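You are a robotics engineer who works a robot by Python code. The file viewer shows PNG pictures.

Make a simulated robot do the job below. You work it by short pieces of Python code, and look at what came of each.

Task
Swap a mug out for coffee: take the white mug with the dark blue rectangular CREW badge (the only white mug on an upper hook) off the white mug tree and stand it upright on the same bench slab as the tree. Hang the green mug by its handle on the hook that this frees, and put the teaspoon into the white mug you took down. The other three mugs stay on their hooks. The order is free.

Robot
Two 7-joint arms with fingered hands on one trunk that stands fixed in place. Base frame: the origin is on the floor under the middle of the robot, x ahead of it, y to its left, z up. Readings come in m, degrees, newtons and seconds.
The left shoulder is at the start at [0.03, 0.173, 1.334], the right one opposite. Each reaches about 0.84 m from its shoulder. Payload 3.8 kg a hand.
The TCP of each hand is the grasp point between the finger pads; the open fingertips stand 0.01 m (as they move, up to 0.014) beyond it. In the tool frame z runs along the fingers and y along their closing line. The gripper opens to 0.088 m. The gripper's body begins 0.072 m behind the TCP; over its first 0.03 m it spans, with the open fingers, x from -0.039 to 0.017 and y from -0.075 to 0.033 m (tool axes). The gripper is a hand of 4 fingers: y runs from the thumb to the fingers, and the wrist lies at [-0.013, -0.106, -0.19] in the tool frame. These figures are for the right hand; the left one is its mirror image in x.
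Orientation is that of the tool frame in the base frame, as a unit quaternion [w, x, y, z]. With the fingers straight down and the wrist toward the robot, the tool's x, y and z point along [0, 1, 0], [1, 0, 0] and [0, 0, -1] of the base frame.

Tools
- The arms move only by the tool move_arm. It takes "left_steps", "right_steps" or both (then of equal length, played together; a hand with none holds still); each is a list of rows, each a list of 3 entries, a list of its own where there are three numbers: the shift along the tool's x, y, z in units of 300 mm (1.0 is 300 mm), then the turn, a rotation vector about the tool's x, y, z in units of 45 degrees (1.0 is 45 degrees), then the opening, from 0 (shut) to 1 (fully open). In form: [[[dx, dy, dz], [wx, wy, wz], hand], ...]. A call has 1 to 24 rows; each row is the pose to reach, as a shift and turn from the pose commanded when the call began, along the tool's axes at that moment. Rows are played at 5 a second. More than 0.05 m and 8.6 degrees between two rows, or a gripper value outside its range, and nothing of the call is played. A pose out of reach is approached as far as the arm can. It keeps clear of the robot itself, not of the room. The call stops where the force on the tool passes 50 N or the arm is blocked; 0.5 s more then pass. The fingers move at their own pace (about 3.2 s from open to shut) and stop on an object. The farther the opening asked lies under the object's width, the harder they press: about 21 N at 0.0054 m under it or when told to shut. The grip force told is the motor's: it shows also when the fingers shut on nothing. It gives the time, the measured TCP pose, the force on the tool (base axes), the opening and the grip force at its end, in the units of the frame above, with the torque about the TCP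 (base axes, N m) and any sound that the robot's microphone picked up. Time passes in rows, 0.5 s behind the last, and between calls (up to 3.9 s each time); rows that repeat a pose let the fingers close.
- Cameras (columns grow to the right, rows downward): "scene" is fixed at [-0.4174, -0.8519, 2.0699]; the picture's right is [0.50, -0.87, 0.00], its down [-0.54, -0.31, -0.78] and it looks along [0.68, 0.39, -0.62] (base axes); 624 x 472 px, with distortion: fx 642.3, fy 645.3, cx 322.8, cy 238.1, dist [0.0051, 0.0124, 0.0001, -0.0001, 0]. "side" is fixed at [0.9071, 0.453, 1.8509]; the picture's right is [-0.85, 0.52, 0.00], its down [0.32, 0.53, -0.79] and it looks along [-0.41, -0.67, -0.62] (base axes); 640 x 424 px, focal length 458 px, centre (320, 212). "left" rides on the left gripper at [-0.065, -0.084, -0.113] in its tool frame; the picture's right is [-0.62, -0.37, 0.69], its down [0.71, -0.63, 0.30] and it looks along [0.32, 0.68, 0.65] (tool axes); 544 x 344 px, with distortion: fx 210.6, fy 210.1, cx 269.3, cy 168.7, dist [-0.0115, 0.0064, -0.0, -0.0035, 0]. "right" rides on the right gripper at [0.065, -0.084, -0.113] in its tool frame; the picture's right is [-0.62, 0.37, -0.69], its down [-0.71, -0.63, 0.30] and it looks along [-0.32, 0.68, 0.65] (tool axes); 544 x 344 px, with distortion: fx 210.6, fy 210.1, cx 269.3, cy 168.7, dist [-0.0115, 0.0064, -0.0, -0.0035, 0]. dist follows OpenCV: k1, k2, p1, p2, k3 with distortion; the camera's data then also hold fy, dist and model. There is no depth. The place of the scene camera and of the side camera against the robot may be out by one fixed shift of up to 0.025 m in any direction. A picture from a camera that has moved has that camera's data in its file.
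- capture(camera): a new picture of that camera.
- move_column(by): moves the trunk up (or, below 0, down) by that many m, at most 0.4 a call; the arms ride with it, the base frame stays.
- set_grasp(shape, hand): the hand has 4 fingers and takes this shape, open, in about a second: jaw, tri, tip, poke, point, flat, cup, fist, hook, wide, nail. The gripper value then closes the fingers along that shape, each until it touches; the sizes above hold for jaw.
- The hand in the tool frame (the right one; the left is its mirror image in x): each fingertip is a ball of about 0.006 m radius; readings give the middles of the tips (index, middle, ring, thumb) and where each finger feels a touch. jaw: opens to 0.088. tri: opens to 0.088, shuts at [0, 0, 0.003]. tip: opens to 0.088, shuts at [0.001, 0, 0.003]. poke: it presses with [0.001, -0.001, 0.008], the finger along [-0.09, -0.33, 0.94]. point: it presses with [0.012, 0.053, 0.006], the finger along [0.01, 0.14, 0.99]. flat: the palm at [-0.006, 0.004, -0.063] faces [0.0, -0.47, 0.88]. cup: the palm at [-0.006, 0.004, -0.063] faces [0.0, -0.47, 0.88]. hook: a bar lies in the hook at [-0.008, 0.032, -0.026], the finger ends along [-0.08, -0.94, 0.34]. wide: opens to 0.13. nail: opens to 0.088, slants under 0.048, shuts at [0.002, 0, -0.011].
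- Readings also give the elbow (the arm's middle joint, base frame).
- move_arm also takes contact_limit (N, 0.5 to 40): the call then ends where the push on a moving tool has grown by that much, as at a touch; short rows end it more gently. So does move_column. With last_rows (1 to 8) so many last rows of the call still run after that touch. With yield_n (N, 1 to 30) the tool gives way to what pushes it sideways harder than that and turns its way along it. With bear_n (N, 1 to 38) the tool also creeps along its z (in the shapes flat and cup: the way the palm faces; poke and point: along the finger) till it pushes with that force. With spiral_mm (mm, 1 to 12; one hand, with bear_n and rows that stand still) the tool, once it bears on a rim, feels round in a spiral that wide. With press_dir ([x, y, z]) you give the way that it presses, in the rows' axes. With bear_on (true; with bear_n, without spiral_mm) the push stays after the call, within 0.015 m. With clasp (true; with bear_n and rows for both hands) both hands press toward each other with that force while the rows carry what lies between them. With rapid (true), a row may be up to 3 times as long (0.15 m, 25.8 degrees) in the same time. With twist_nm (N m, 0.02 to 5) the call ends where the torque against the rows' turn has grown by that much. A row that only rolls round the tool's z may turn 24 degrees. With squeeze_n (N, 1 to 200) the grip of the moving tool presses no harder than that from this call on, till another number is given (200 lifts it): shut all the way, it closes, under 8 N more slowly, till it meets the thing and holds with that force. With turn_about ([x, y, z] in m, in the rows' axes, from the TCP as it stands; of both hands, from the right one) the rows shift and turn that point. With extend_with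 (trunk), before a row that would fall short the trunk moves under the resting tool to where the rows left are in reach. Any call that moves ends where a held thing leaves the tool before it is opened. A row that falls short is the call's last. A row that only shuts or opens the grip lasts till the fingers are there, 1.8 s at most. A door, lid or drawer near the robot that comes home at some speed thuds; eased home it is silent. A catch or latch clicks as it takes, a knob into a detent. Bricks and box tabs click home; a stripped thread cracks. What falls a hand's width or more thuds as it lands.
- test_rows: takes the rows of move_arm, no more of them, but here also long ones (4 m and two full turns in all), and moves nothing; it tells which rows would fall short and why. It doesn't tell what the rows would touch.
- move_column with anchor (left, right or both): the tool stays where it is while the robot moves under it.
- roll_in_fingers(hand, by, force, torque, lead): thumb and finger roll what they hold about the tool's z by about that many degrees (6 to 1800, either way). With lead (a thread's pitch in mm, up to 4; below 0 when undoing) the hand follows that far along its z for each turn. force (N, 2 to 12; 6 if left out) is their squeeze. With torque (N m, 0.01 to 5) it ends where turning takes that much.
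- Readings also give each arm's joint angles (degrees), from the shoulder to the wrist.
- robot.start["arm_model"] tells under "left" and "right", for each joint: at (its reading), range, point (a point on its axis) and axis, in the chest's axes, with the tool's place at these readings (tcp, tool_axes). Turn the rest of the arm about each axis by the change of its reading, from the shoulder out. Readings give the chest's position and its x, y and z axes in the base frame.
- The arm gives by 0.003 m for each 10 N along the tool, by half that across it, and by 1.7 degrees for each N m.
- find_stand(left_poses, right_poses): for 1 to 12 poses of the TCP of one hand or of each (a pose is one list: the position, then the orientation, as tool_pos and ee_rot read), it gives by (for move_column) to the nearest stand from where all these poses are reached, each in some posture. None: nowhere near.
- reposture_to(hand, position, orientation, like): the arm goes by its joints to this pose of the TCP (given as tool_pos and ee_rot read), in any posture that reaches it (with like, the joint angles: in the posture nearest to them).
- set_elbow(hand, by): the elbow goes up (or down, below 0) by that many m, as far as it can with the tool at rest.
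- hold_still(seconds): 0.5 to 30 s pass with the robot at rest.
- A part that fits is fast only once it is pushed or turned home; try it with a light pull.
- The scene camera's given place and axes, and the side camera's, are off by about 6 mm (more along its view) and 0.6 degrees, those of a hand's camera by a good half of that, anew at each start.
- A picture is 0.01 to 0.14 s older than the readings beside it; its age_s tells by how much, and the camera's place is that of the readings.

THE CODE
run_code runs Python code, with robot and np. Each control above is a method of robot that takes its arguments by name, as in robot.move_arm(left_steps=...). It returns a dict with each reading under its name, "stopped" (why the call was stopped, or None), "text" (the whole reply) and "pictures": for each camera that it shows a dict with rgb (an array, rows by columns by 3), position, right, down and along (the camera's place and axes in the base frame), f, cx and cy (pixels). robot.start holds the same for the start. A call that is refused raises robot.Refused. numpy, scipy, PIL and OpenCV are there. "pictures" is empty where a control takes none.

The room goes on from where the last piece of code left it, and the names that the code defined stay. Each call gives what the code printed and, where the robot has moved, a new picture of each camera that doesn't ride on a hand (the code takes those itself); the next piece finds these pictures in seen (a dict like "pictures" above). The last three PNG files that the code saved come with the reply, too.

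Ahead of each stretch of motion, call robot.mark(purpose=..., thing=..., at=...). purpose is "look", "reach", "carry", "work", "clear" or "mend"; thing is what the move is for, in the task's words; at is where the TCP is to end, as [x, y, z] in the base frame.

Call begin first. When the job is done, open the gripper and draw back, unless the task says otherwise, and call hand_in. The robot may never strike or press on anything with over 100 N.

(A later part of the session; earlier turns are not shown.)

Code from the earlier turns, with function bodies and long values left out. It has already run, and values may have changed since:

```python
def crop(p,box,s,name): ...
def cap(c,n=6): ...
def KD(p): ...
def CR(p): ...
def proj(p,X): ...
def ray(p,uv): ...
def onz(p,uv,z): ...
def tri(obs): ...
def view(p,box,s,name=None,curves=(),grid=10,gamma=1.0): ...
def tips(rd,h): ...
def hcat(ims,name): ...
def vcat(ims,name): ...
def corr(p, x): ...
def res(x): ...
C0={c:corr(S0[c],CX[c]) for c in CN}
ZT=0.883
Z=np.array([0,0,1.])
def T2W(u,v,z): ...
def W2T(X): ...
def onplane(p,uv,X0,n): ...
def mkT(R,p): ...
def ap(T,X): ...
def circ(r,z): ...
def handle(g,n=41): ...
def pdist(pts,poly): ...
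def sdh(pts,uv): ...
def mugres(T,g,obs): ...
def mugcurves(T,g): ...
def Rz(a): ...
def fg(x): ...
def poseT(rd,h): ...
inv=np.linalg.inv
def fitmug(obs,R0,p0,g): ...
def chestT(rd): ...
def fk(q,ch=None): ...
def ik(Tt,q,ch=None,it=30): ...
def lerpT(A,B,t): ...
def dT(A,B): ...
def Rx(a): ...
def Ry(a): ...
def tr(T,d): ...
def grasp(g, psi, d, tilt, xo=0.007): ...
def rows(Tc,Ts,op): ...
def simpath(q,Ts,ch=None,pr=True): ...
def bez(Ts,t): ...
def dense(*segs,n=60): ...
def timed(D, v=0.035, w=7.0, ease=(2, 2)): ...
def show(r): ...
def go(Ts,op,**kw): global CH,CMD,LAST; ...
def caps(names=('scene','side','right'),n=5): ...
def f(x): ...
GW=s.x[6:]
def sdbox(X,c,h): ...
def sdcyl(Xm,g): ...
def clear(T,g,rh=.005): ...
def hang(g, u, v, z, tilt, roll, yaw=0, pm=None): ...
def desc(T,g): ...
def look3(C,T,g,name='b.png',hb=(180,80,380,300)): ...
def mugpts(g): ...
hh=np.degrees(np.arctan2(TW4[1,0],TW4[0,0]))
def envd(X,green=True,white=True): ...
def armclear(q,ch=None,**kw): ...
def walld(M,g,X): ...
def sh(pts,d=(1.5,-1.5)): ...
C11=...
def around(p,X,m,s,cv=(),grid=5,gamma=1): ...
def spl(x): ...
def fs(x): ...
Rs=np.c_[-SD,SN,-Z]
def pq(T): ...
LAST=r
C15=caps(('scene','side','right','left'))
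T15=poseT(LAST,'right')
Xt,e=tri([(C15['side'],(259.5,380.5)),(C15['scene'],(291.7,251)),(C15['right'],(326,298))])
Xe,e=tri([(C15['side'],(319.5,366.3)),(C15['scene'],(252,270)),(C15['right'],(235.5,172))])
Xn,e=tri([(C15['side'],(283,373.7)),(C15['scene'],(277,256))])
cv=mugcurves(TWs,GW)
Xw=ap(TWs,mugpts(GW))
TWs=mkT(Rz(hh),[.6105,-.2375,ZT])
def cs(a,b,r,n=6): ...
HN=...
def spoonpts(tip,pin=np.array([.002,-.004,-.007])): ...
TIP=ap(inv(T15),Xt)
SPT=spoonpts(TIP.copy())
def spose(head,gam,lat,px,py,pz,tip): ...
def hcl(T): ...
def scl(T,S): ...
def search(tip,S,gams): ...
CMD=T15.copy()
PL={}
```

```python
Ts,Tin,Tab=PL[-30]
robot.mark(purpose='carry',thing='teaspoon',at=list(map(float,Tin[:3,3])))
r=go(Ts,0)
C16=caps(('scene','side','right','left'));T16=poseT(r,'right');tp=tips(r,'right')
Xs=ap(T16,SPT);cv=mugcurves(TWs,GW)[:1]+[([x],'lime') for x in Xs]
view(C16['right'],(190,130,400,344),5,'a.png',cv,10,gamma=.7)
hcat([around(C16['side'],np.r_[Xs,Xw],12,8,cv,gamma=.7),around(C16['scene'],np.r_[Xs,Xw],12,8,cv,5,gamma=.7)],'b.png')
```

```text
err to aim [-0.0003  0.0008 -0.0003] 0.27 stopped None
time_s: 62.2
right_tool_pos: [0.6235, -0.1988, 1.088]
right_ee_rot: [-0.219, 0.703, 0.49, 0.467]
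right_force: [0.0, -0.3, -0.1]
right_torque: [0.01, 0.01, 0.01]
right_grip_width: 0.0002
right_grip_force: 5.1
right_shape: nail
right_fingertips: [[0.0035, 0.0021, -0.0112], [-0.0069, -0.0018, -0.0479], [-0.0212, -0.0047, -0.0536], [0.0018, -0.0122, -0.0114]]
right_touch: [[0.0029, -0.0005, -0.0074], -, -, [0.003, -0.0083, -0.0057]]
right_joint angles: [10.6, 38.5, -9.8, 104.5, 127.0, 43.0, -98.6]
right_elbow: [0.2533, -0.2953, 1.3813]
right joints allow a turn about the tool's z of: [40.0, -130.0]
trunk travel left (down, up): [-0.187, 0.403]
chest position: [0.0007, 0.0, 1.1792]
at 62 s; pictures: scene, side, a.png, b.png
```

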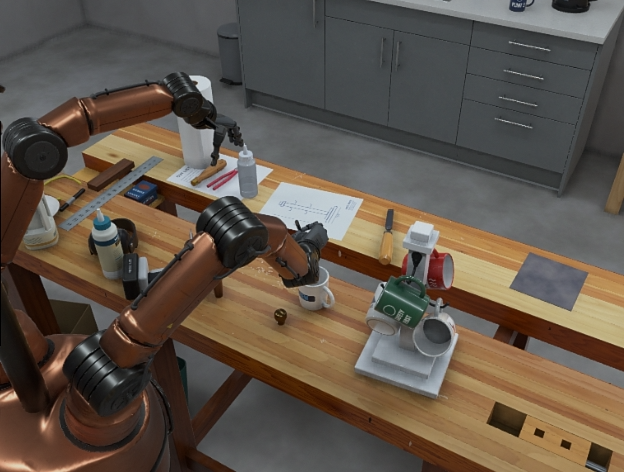

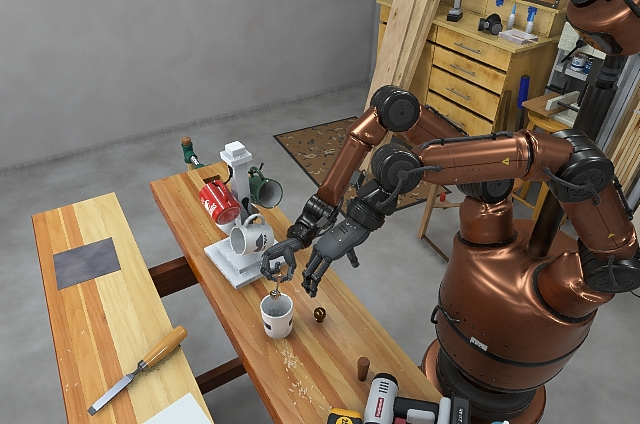

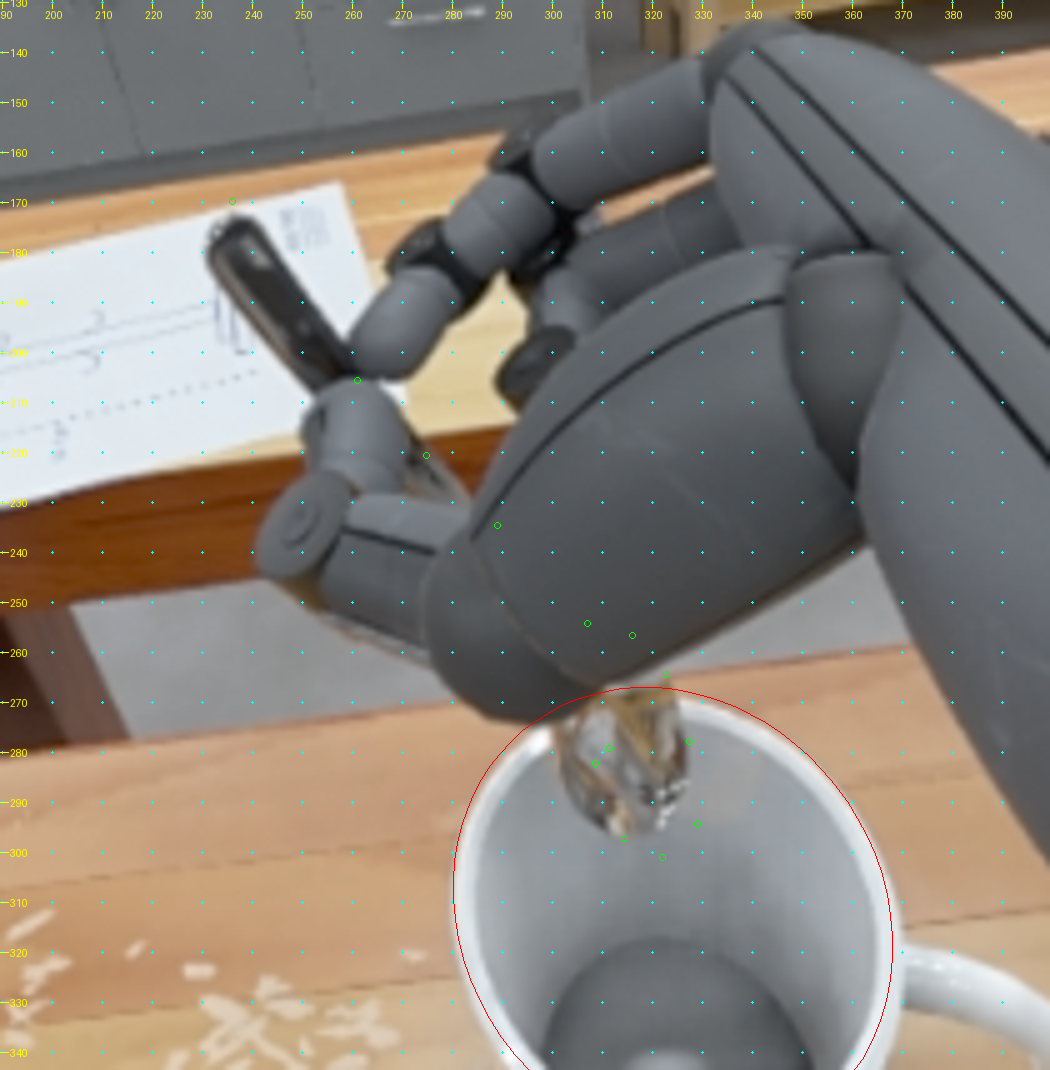

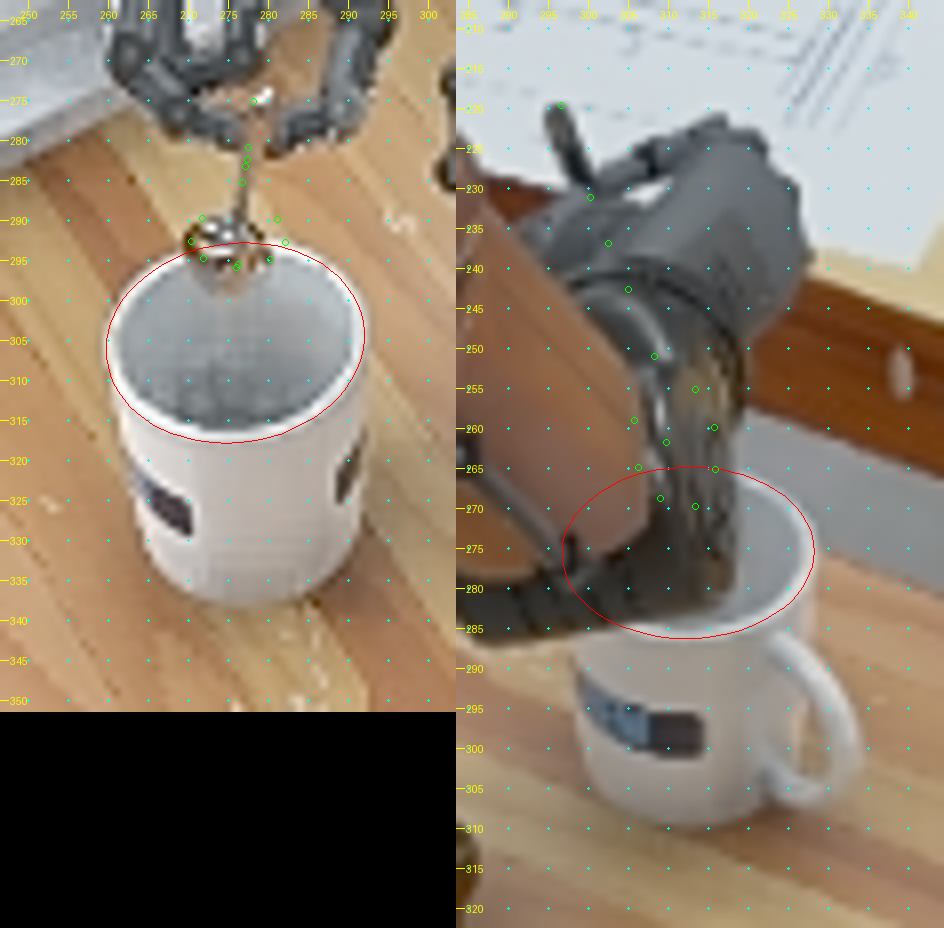

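```python
Xt,e=tri([(C16['side'],(275,299.3)),(C16['right'],(318,295.5))]);TIP=ap(inv(T16),Xt);print(Xt,e,TIP);SPT=spoonpts(TIP.copy())
Tmid=tr(Tin,Z*.018);Tend=tr(Tin,Z*-.003)
Ts=timed(dense([CMD,Tmid]),v=.02,ease=(1,1));print([(hcl(T).round(3),scl(T,SPT).round(3)) for T in Ts+[Tend]],ap(Tend,TIP))
if min(scl(T,SPT) for T in Ts+[Tend])>.004:
    r=go(Ts,0)
    if not r['stopped']: r=go(timed(dense([CMD,Tend]),v=.004,ease=(0,2)),0,contact_limit=2.5)
    C17=caps(('scene','side','right'));T17=poseT(r,'right')
    Xs=ap(T17,SPT);print(Xs[-1]);cv=mugcurves(TWs,GW)[:1]+[([x],'lime') for x in Xs]
    view(C17['right'],(190,130,400,344),5,'a.png',cv,10,gamma=.7)
    hcat([around(C17['side'],np.r_[Xs,Xw],16,10,cv[:1],gamma=.7),around(C17['scene'],np.r_[Xs,Xw],12,8,cv[:1],5,gamma=.7)],'b.png')
```

```text
[ 0.6102 -0.236   0.9914] [array([0.9, 0.5]), array([ 1.5, -2.4])] [-0.1033 -0.0105  0.0109]
[(np.float64(0.094), np.float64(0.029)), (np.float64(0.077), np.float64(0.022)), (np.float64(0.061), np.float64(0.018)), (np.float64(0.044), np.float64(0.018)), (np.float64(0.029), np.float64(0.018)), (np.float64(0.022), np.float64(0.018)), (np.float64(0.002), np.float64(0.013))] [ 0.6068 -0.2441  0.8838]
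err to aim [-0.0003  0.0004 -0.0017] 0.27 stopped None
time_s: 64.4
right_tool_pos: [0.6195, -0.2062, 0.9996]
right_ee_rot: [-0.219, 0.703, 0.49, 0.467]
right_force: [-0.3, -0.8, 0.3]
right_torque: [-0.04, 0.01, 0.04]
right_grip_width: 0.0002
right_grip_force: 5.0
right_shape: nail
right_fingertips: [[0.0037, 0.0028, -0.0103], [-0.0069, -0.0018, -0.0479], [-0.0212, -0.0047, -0.0536], [0.0018, -0.0122, -0.0114]]
right_touch: [[0.0026, -0.0009, -0.007], -, -, [0.0037, -0.0077, -0.0044]]
right_joint angles: [14.2, 50.6, -11.2, 101.3, 130.3, 51.7, -105.1]
right_elbow: [0.2926, -0.3028, 1.3216]
right joints allow a turn about the tool's z of: [150.0, -110.0]
trunk travel left (down, up): [-0.187, 0.403]
chest position: [0.0007, 0.0, 1.1792]
err to aim [-0.0003  0.001   0.0005] 0.27 stopped stopped in row 7 (right hand): the force on the tool changed by as much as was asked; the commanded pose now lies on the row's line, as far along as the tool got
time_s: 66.4
right_tool_pos: [0.6195, -0.2056, 0.9808]
right_ee_rot: [-0.219, 0.703, 0.49, 0.467]
right_force: [0.1, 0.4, -0.2]
right_torque: [0.01, 0.02, 0.04]
right_grip_width: 0.0002
right_grip_force: 5.2
right_shape: nail
right_fingertips: [[0.0037, 0.0028, -0.0103], [-0.0069, -0.0018, -0.0479], [-0.0212, -0.0047, -0.0536], [0.0018, -0.0122, -0.0114]]
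right_touch: [[0.0026, -0.0007, -0.0069], -, -, [0.0045, -0.0083, -0.0061]]
right_joint angles: [14.9, 53.4, -11.3, 99.9, 130.8, 52.9, -106.1]
right_elbow: [0.2963, -0.3047, 1.3097]
right joints allow a turn about the tool's z of: [150.0, -110.0]
trunk travel left (down, up): [-0.187, 0.403]
chest position: [0.0007, 0.0, 1.1792]
stopped in row 7 (right hand): the force on the tool changed by as much as was asked; the commanded pose now lies on the row's line, as far along as the tool got
[ 0.6062 -0.2428  0.8842]
at 66 s; pictures: scene, side, a.png, b.png
```

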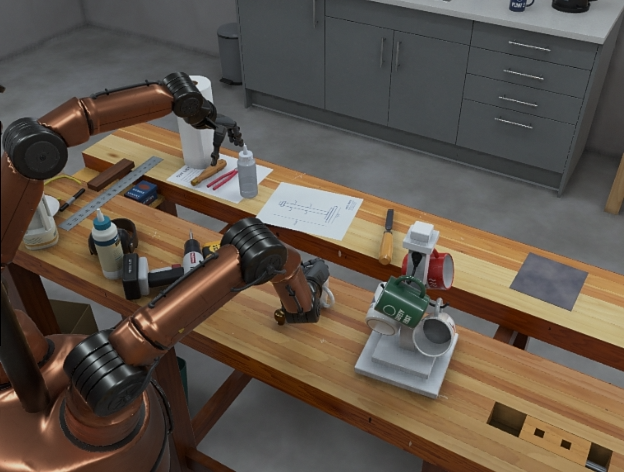

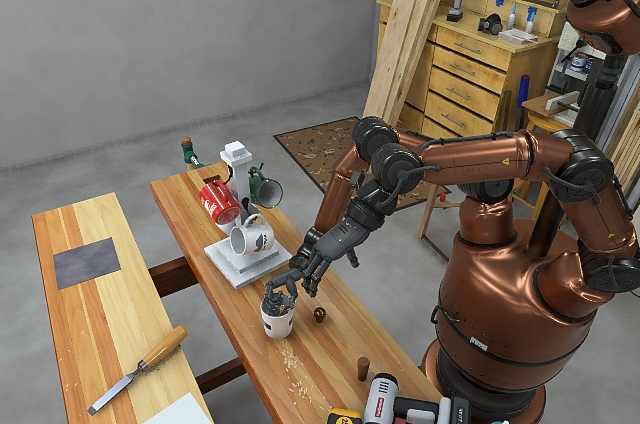

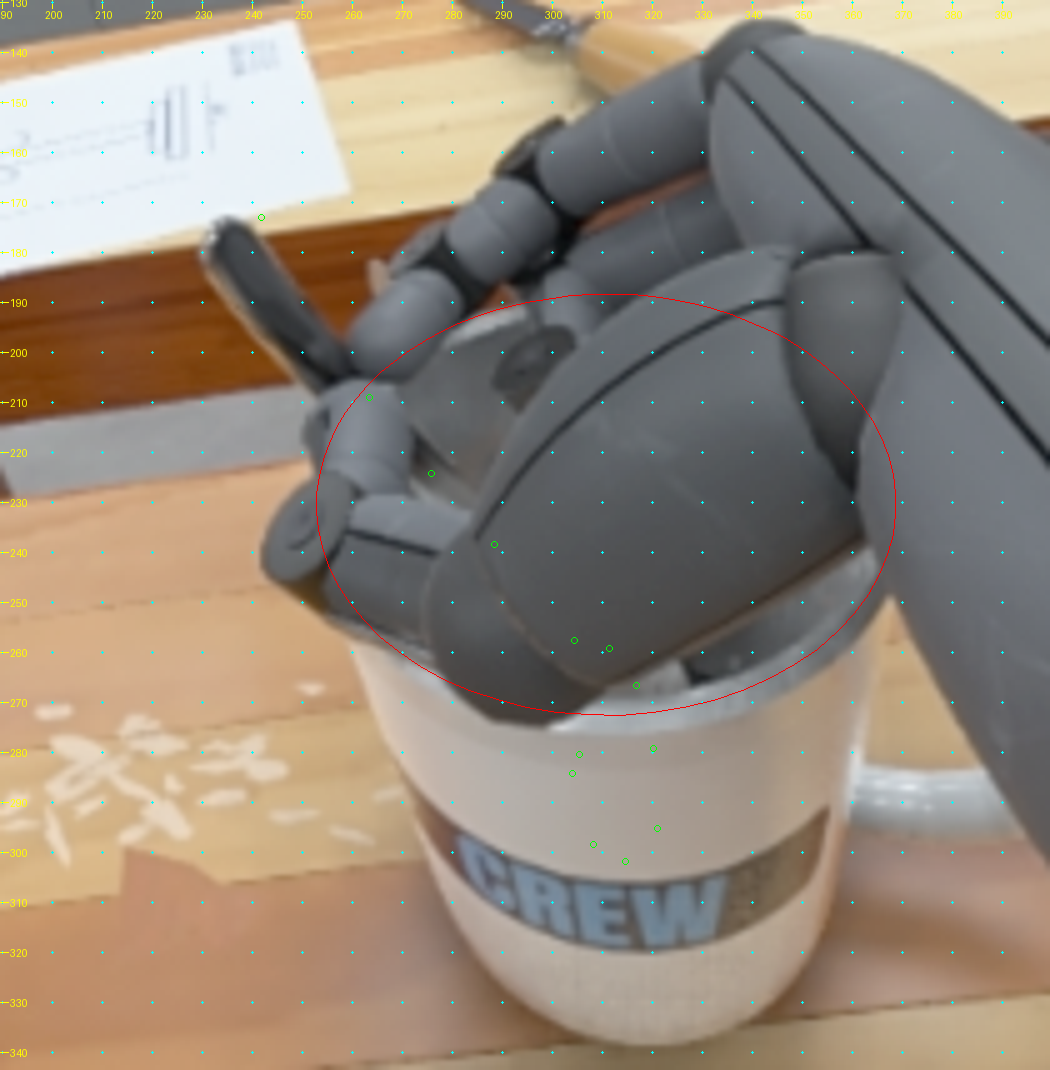

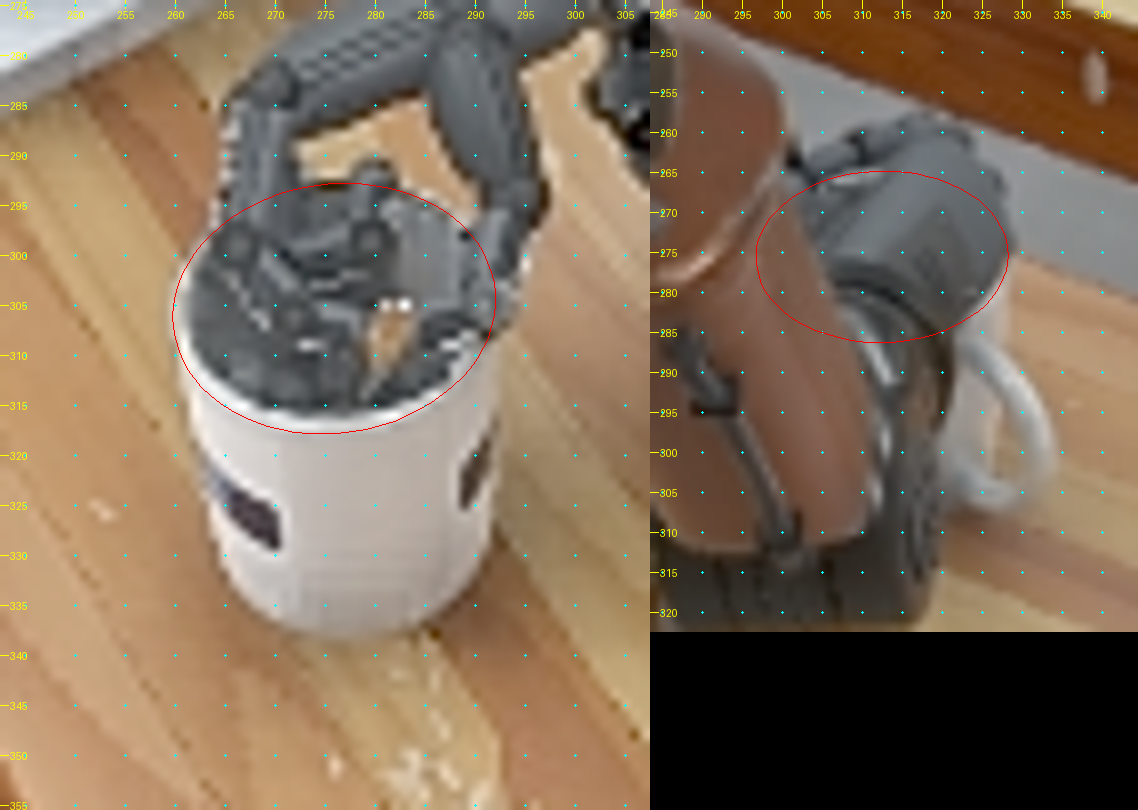

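```python
up=tr(CMD,Z*.04);end=tr(CMD,[-.09,-.01,.15]);c=tr(CMD,Z*.125)
D=dense([CMD,up],[up,c,end],n=30);Ts=timed(D,v=np.r_[np.full(30,.013),np.full(29,.022)],ease=(1,3))
op=np.interp(np.arange(len(Ts)),[0,2,len(Ts)-4],[.19,.22,1])
Q=simpath(LAST['right_joint angles'],[up,end]);print(armclear(Q[1],green=False));t=robot.test_rows(right_steps=rows(CMD,Ts,op))['text'];print(t.split('\n')[0],len(Ts))
robot.mark(purpose='clear',thing='teaspoon',at=list(map(float,end[:3,3])))
if t.startswith('every'):
    r=go([CMD,CMD]+Ts,np.r_[.19,.19,op],squeeze_n=200) if False else go([CMD,CMD]+Ts,np.r_[.19,.19,op])
    C18=caps(('scene','side','right','left'))
    hcat([view(C0['side'],(185,130,345,400),4,grid=0),view(C18['side'],(185,130,345,400),4,grid=0)],'a.png')
    hcat([view(C0['scene'],(260,210,470,405),3,grid=0),view(C18['scene'],(260,210,470,405),3,grid=0)],'b.png')
    vcat([view(C18['right'],(0,0,544,344),2,grid=0),view(C18['left'],(0,0,544,344),2,grid=0)],'c.png')
```

```text
[  13.   47.  -11.  103.  130.   50. -104.] 0.0 tcp [ 0.62  -0.206  1.021] elb [ 0.28 -0.3   1.34] wr [ 0.44  -0.312  1.083]
[  12.   21.  -13.  124.  123.   46. -101.] 0.0 tcp [ 0.53  -0.216  1.131] elb [ 0.18 -0.31  1.44] wr [ 0.35  -0.322  1.193]
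['fore-hook 0.206', 'wrist-hook 0.190', 'flange-hookL 0.181', 'cam-post 0.264', 'palm-hookL 0.156']
every row is in reach 13
err to aim [-0.0008 -0.0021  0.0001] 0.0 stopped None
time_s: 70.4
right_tool_pos: [0.5287, -0.2177, 1.1309]
right_ee_rot: [-0.219, 0.703, 0.49, 0.467]
right_force: [-0.4, -0.9, 0.6]
right_torque: [0.0, 0.01, 0.02]
right_grip_width: 0.078
right_grip_force: 0.0
right_shape: nail
right_fingertips: [[0.001, 0.046, 0.0028], [-0.0071, -0.0029, -0.0402], [-0.0207, -0.006, -0.047], [-0.0003, -0.0496, 0.0005]]
right_joint angles: [11.3, 21.5, -13.7, 124.3, 122.9, 46.8, -100.3]
right_elbow: [0.1746, -0.3091, 1.4375]
right joints allow a turn about the tool's z of: [30.0, -130.0]
trunk travel left (down, up): [-0.187, 0.403]
chest position: [0.0007, -0.0001, 1.1792]
at 71 s; pictures: scene, side, a.png, b.png, c.png
```

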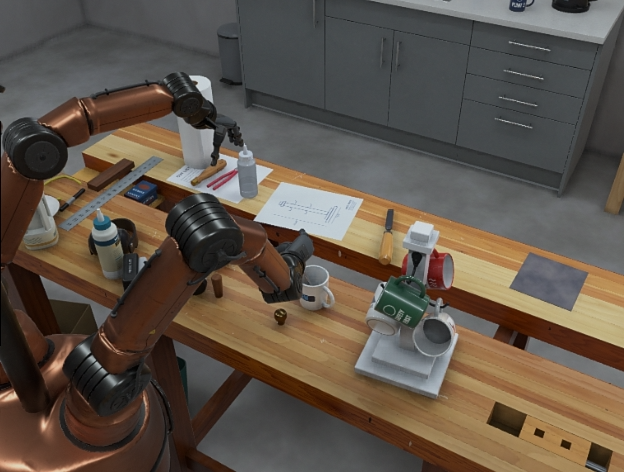

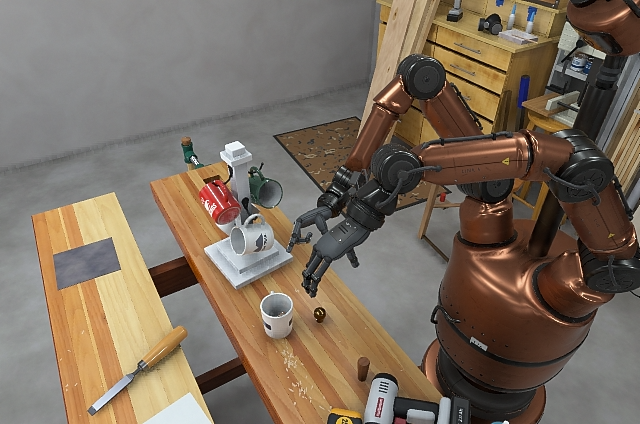

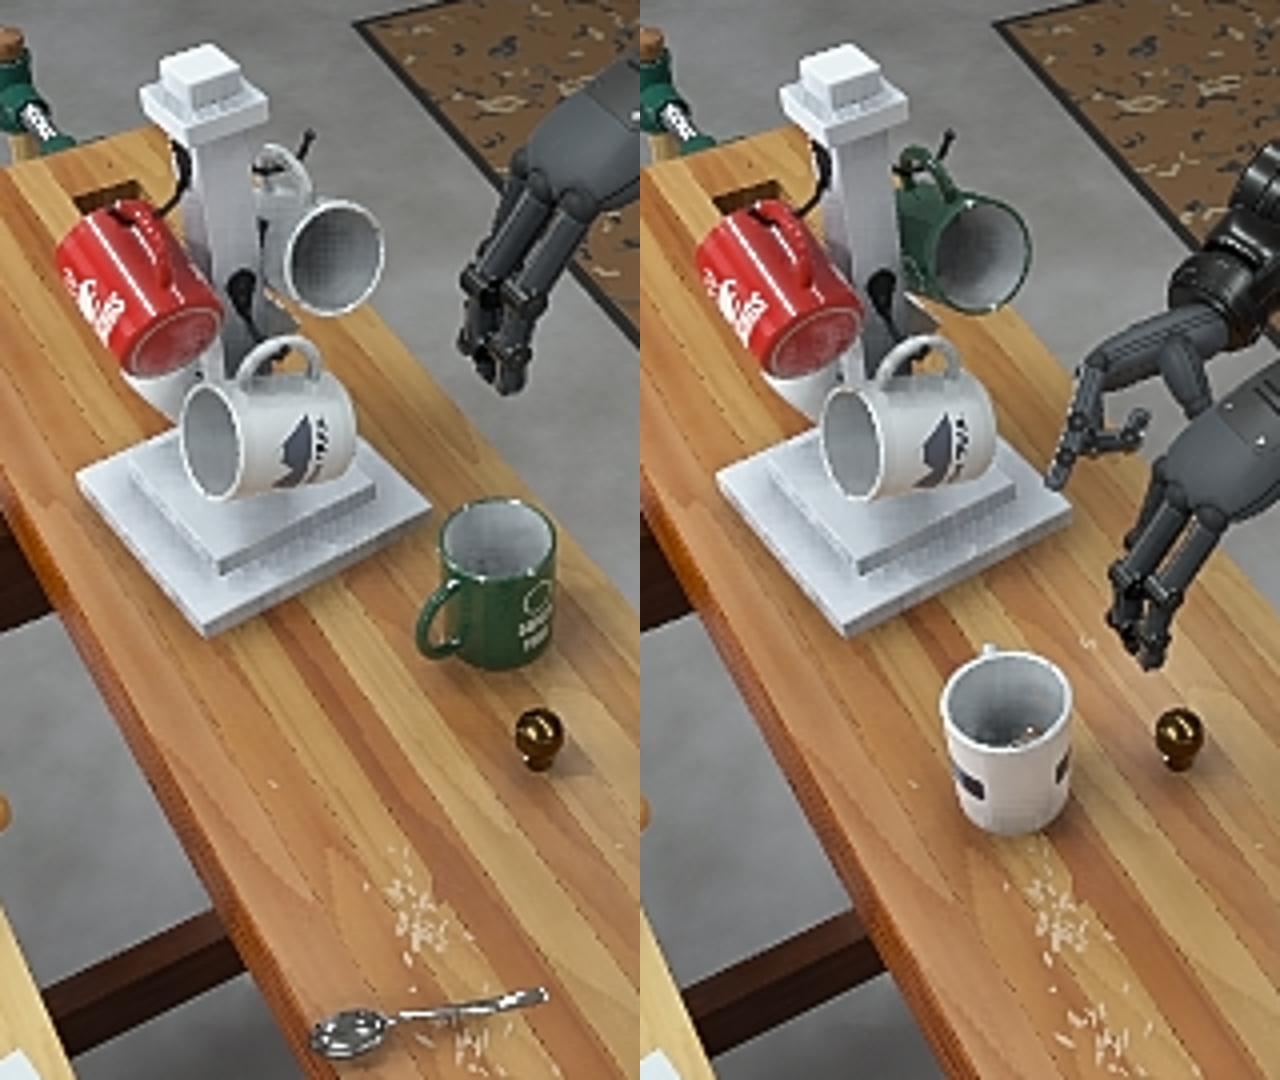

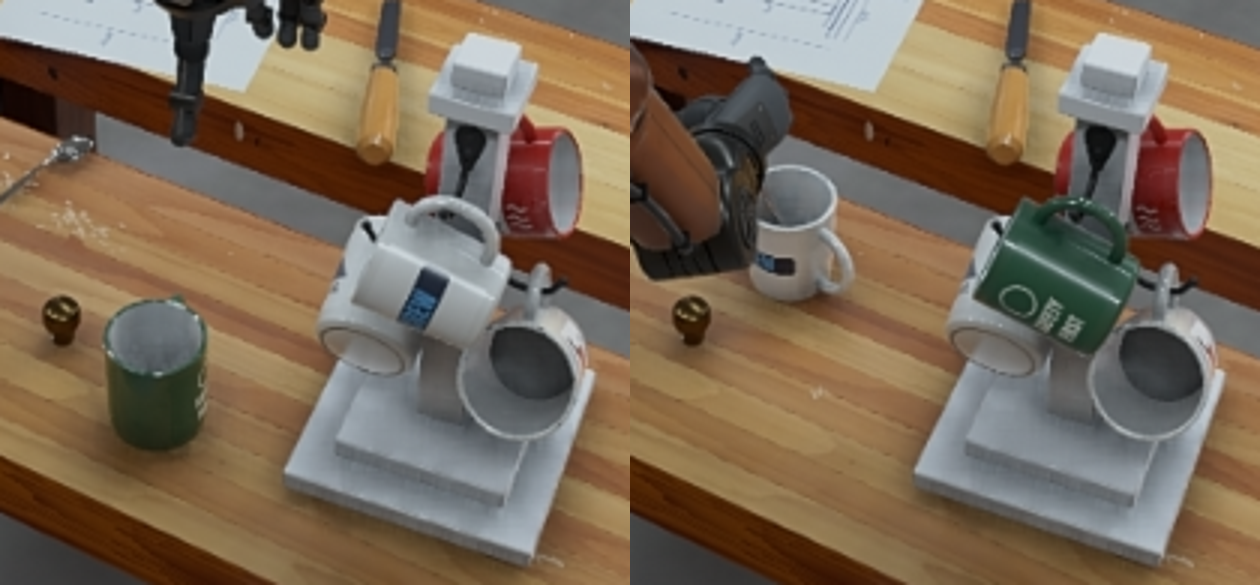

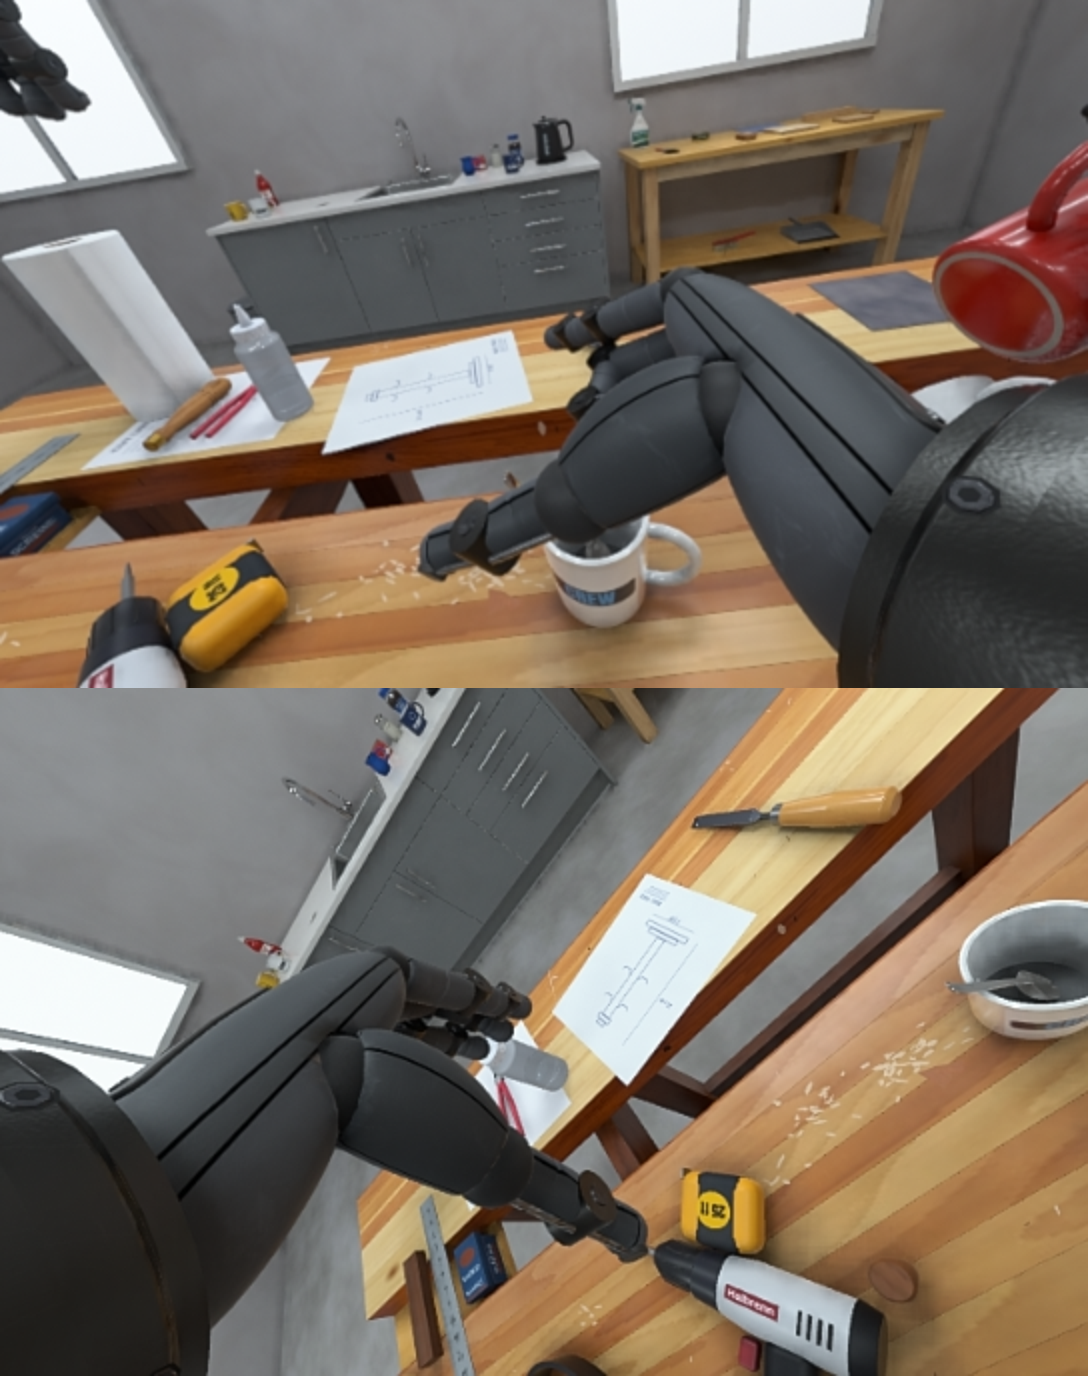

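Request:
hand_in()

```text
Handed in.
```

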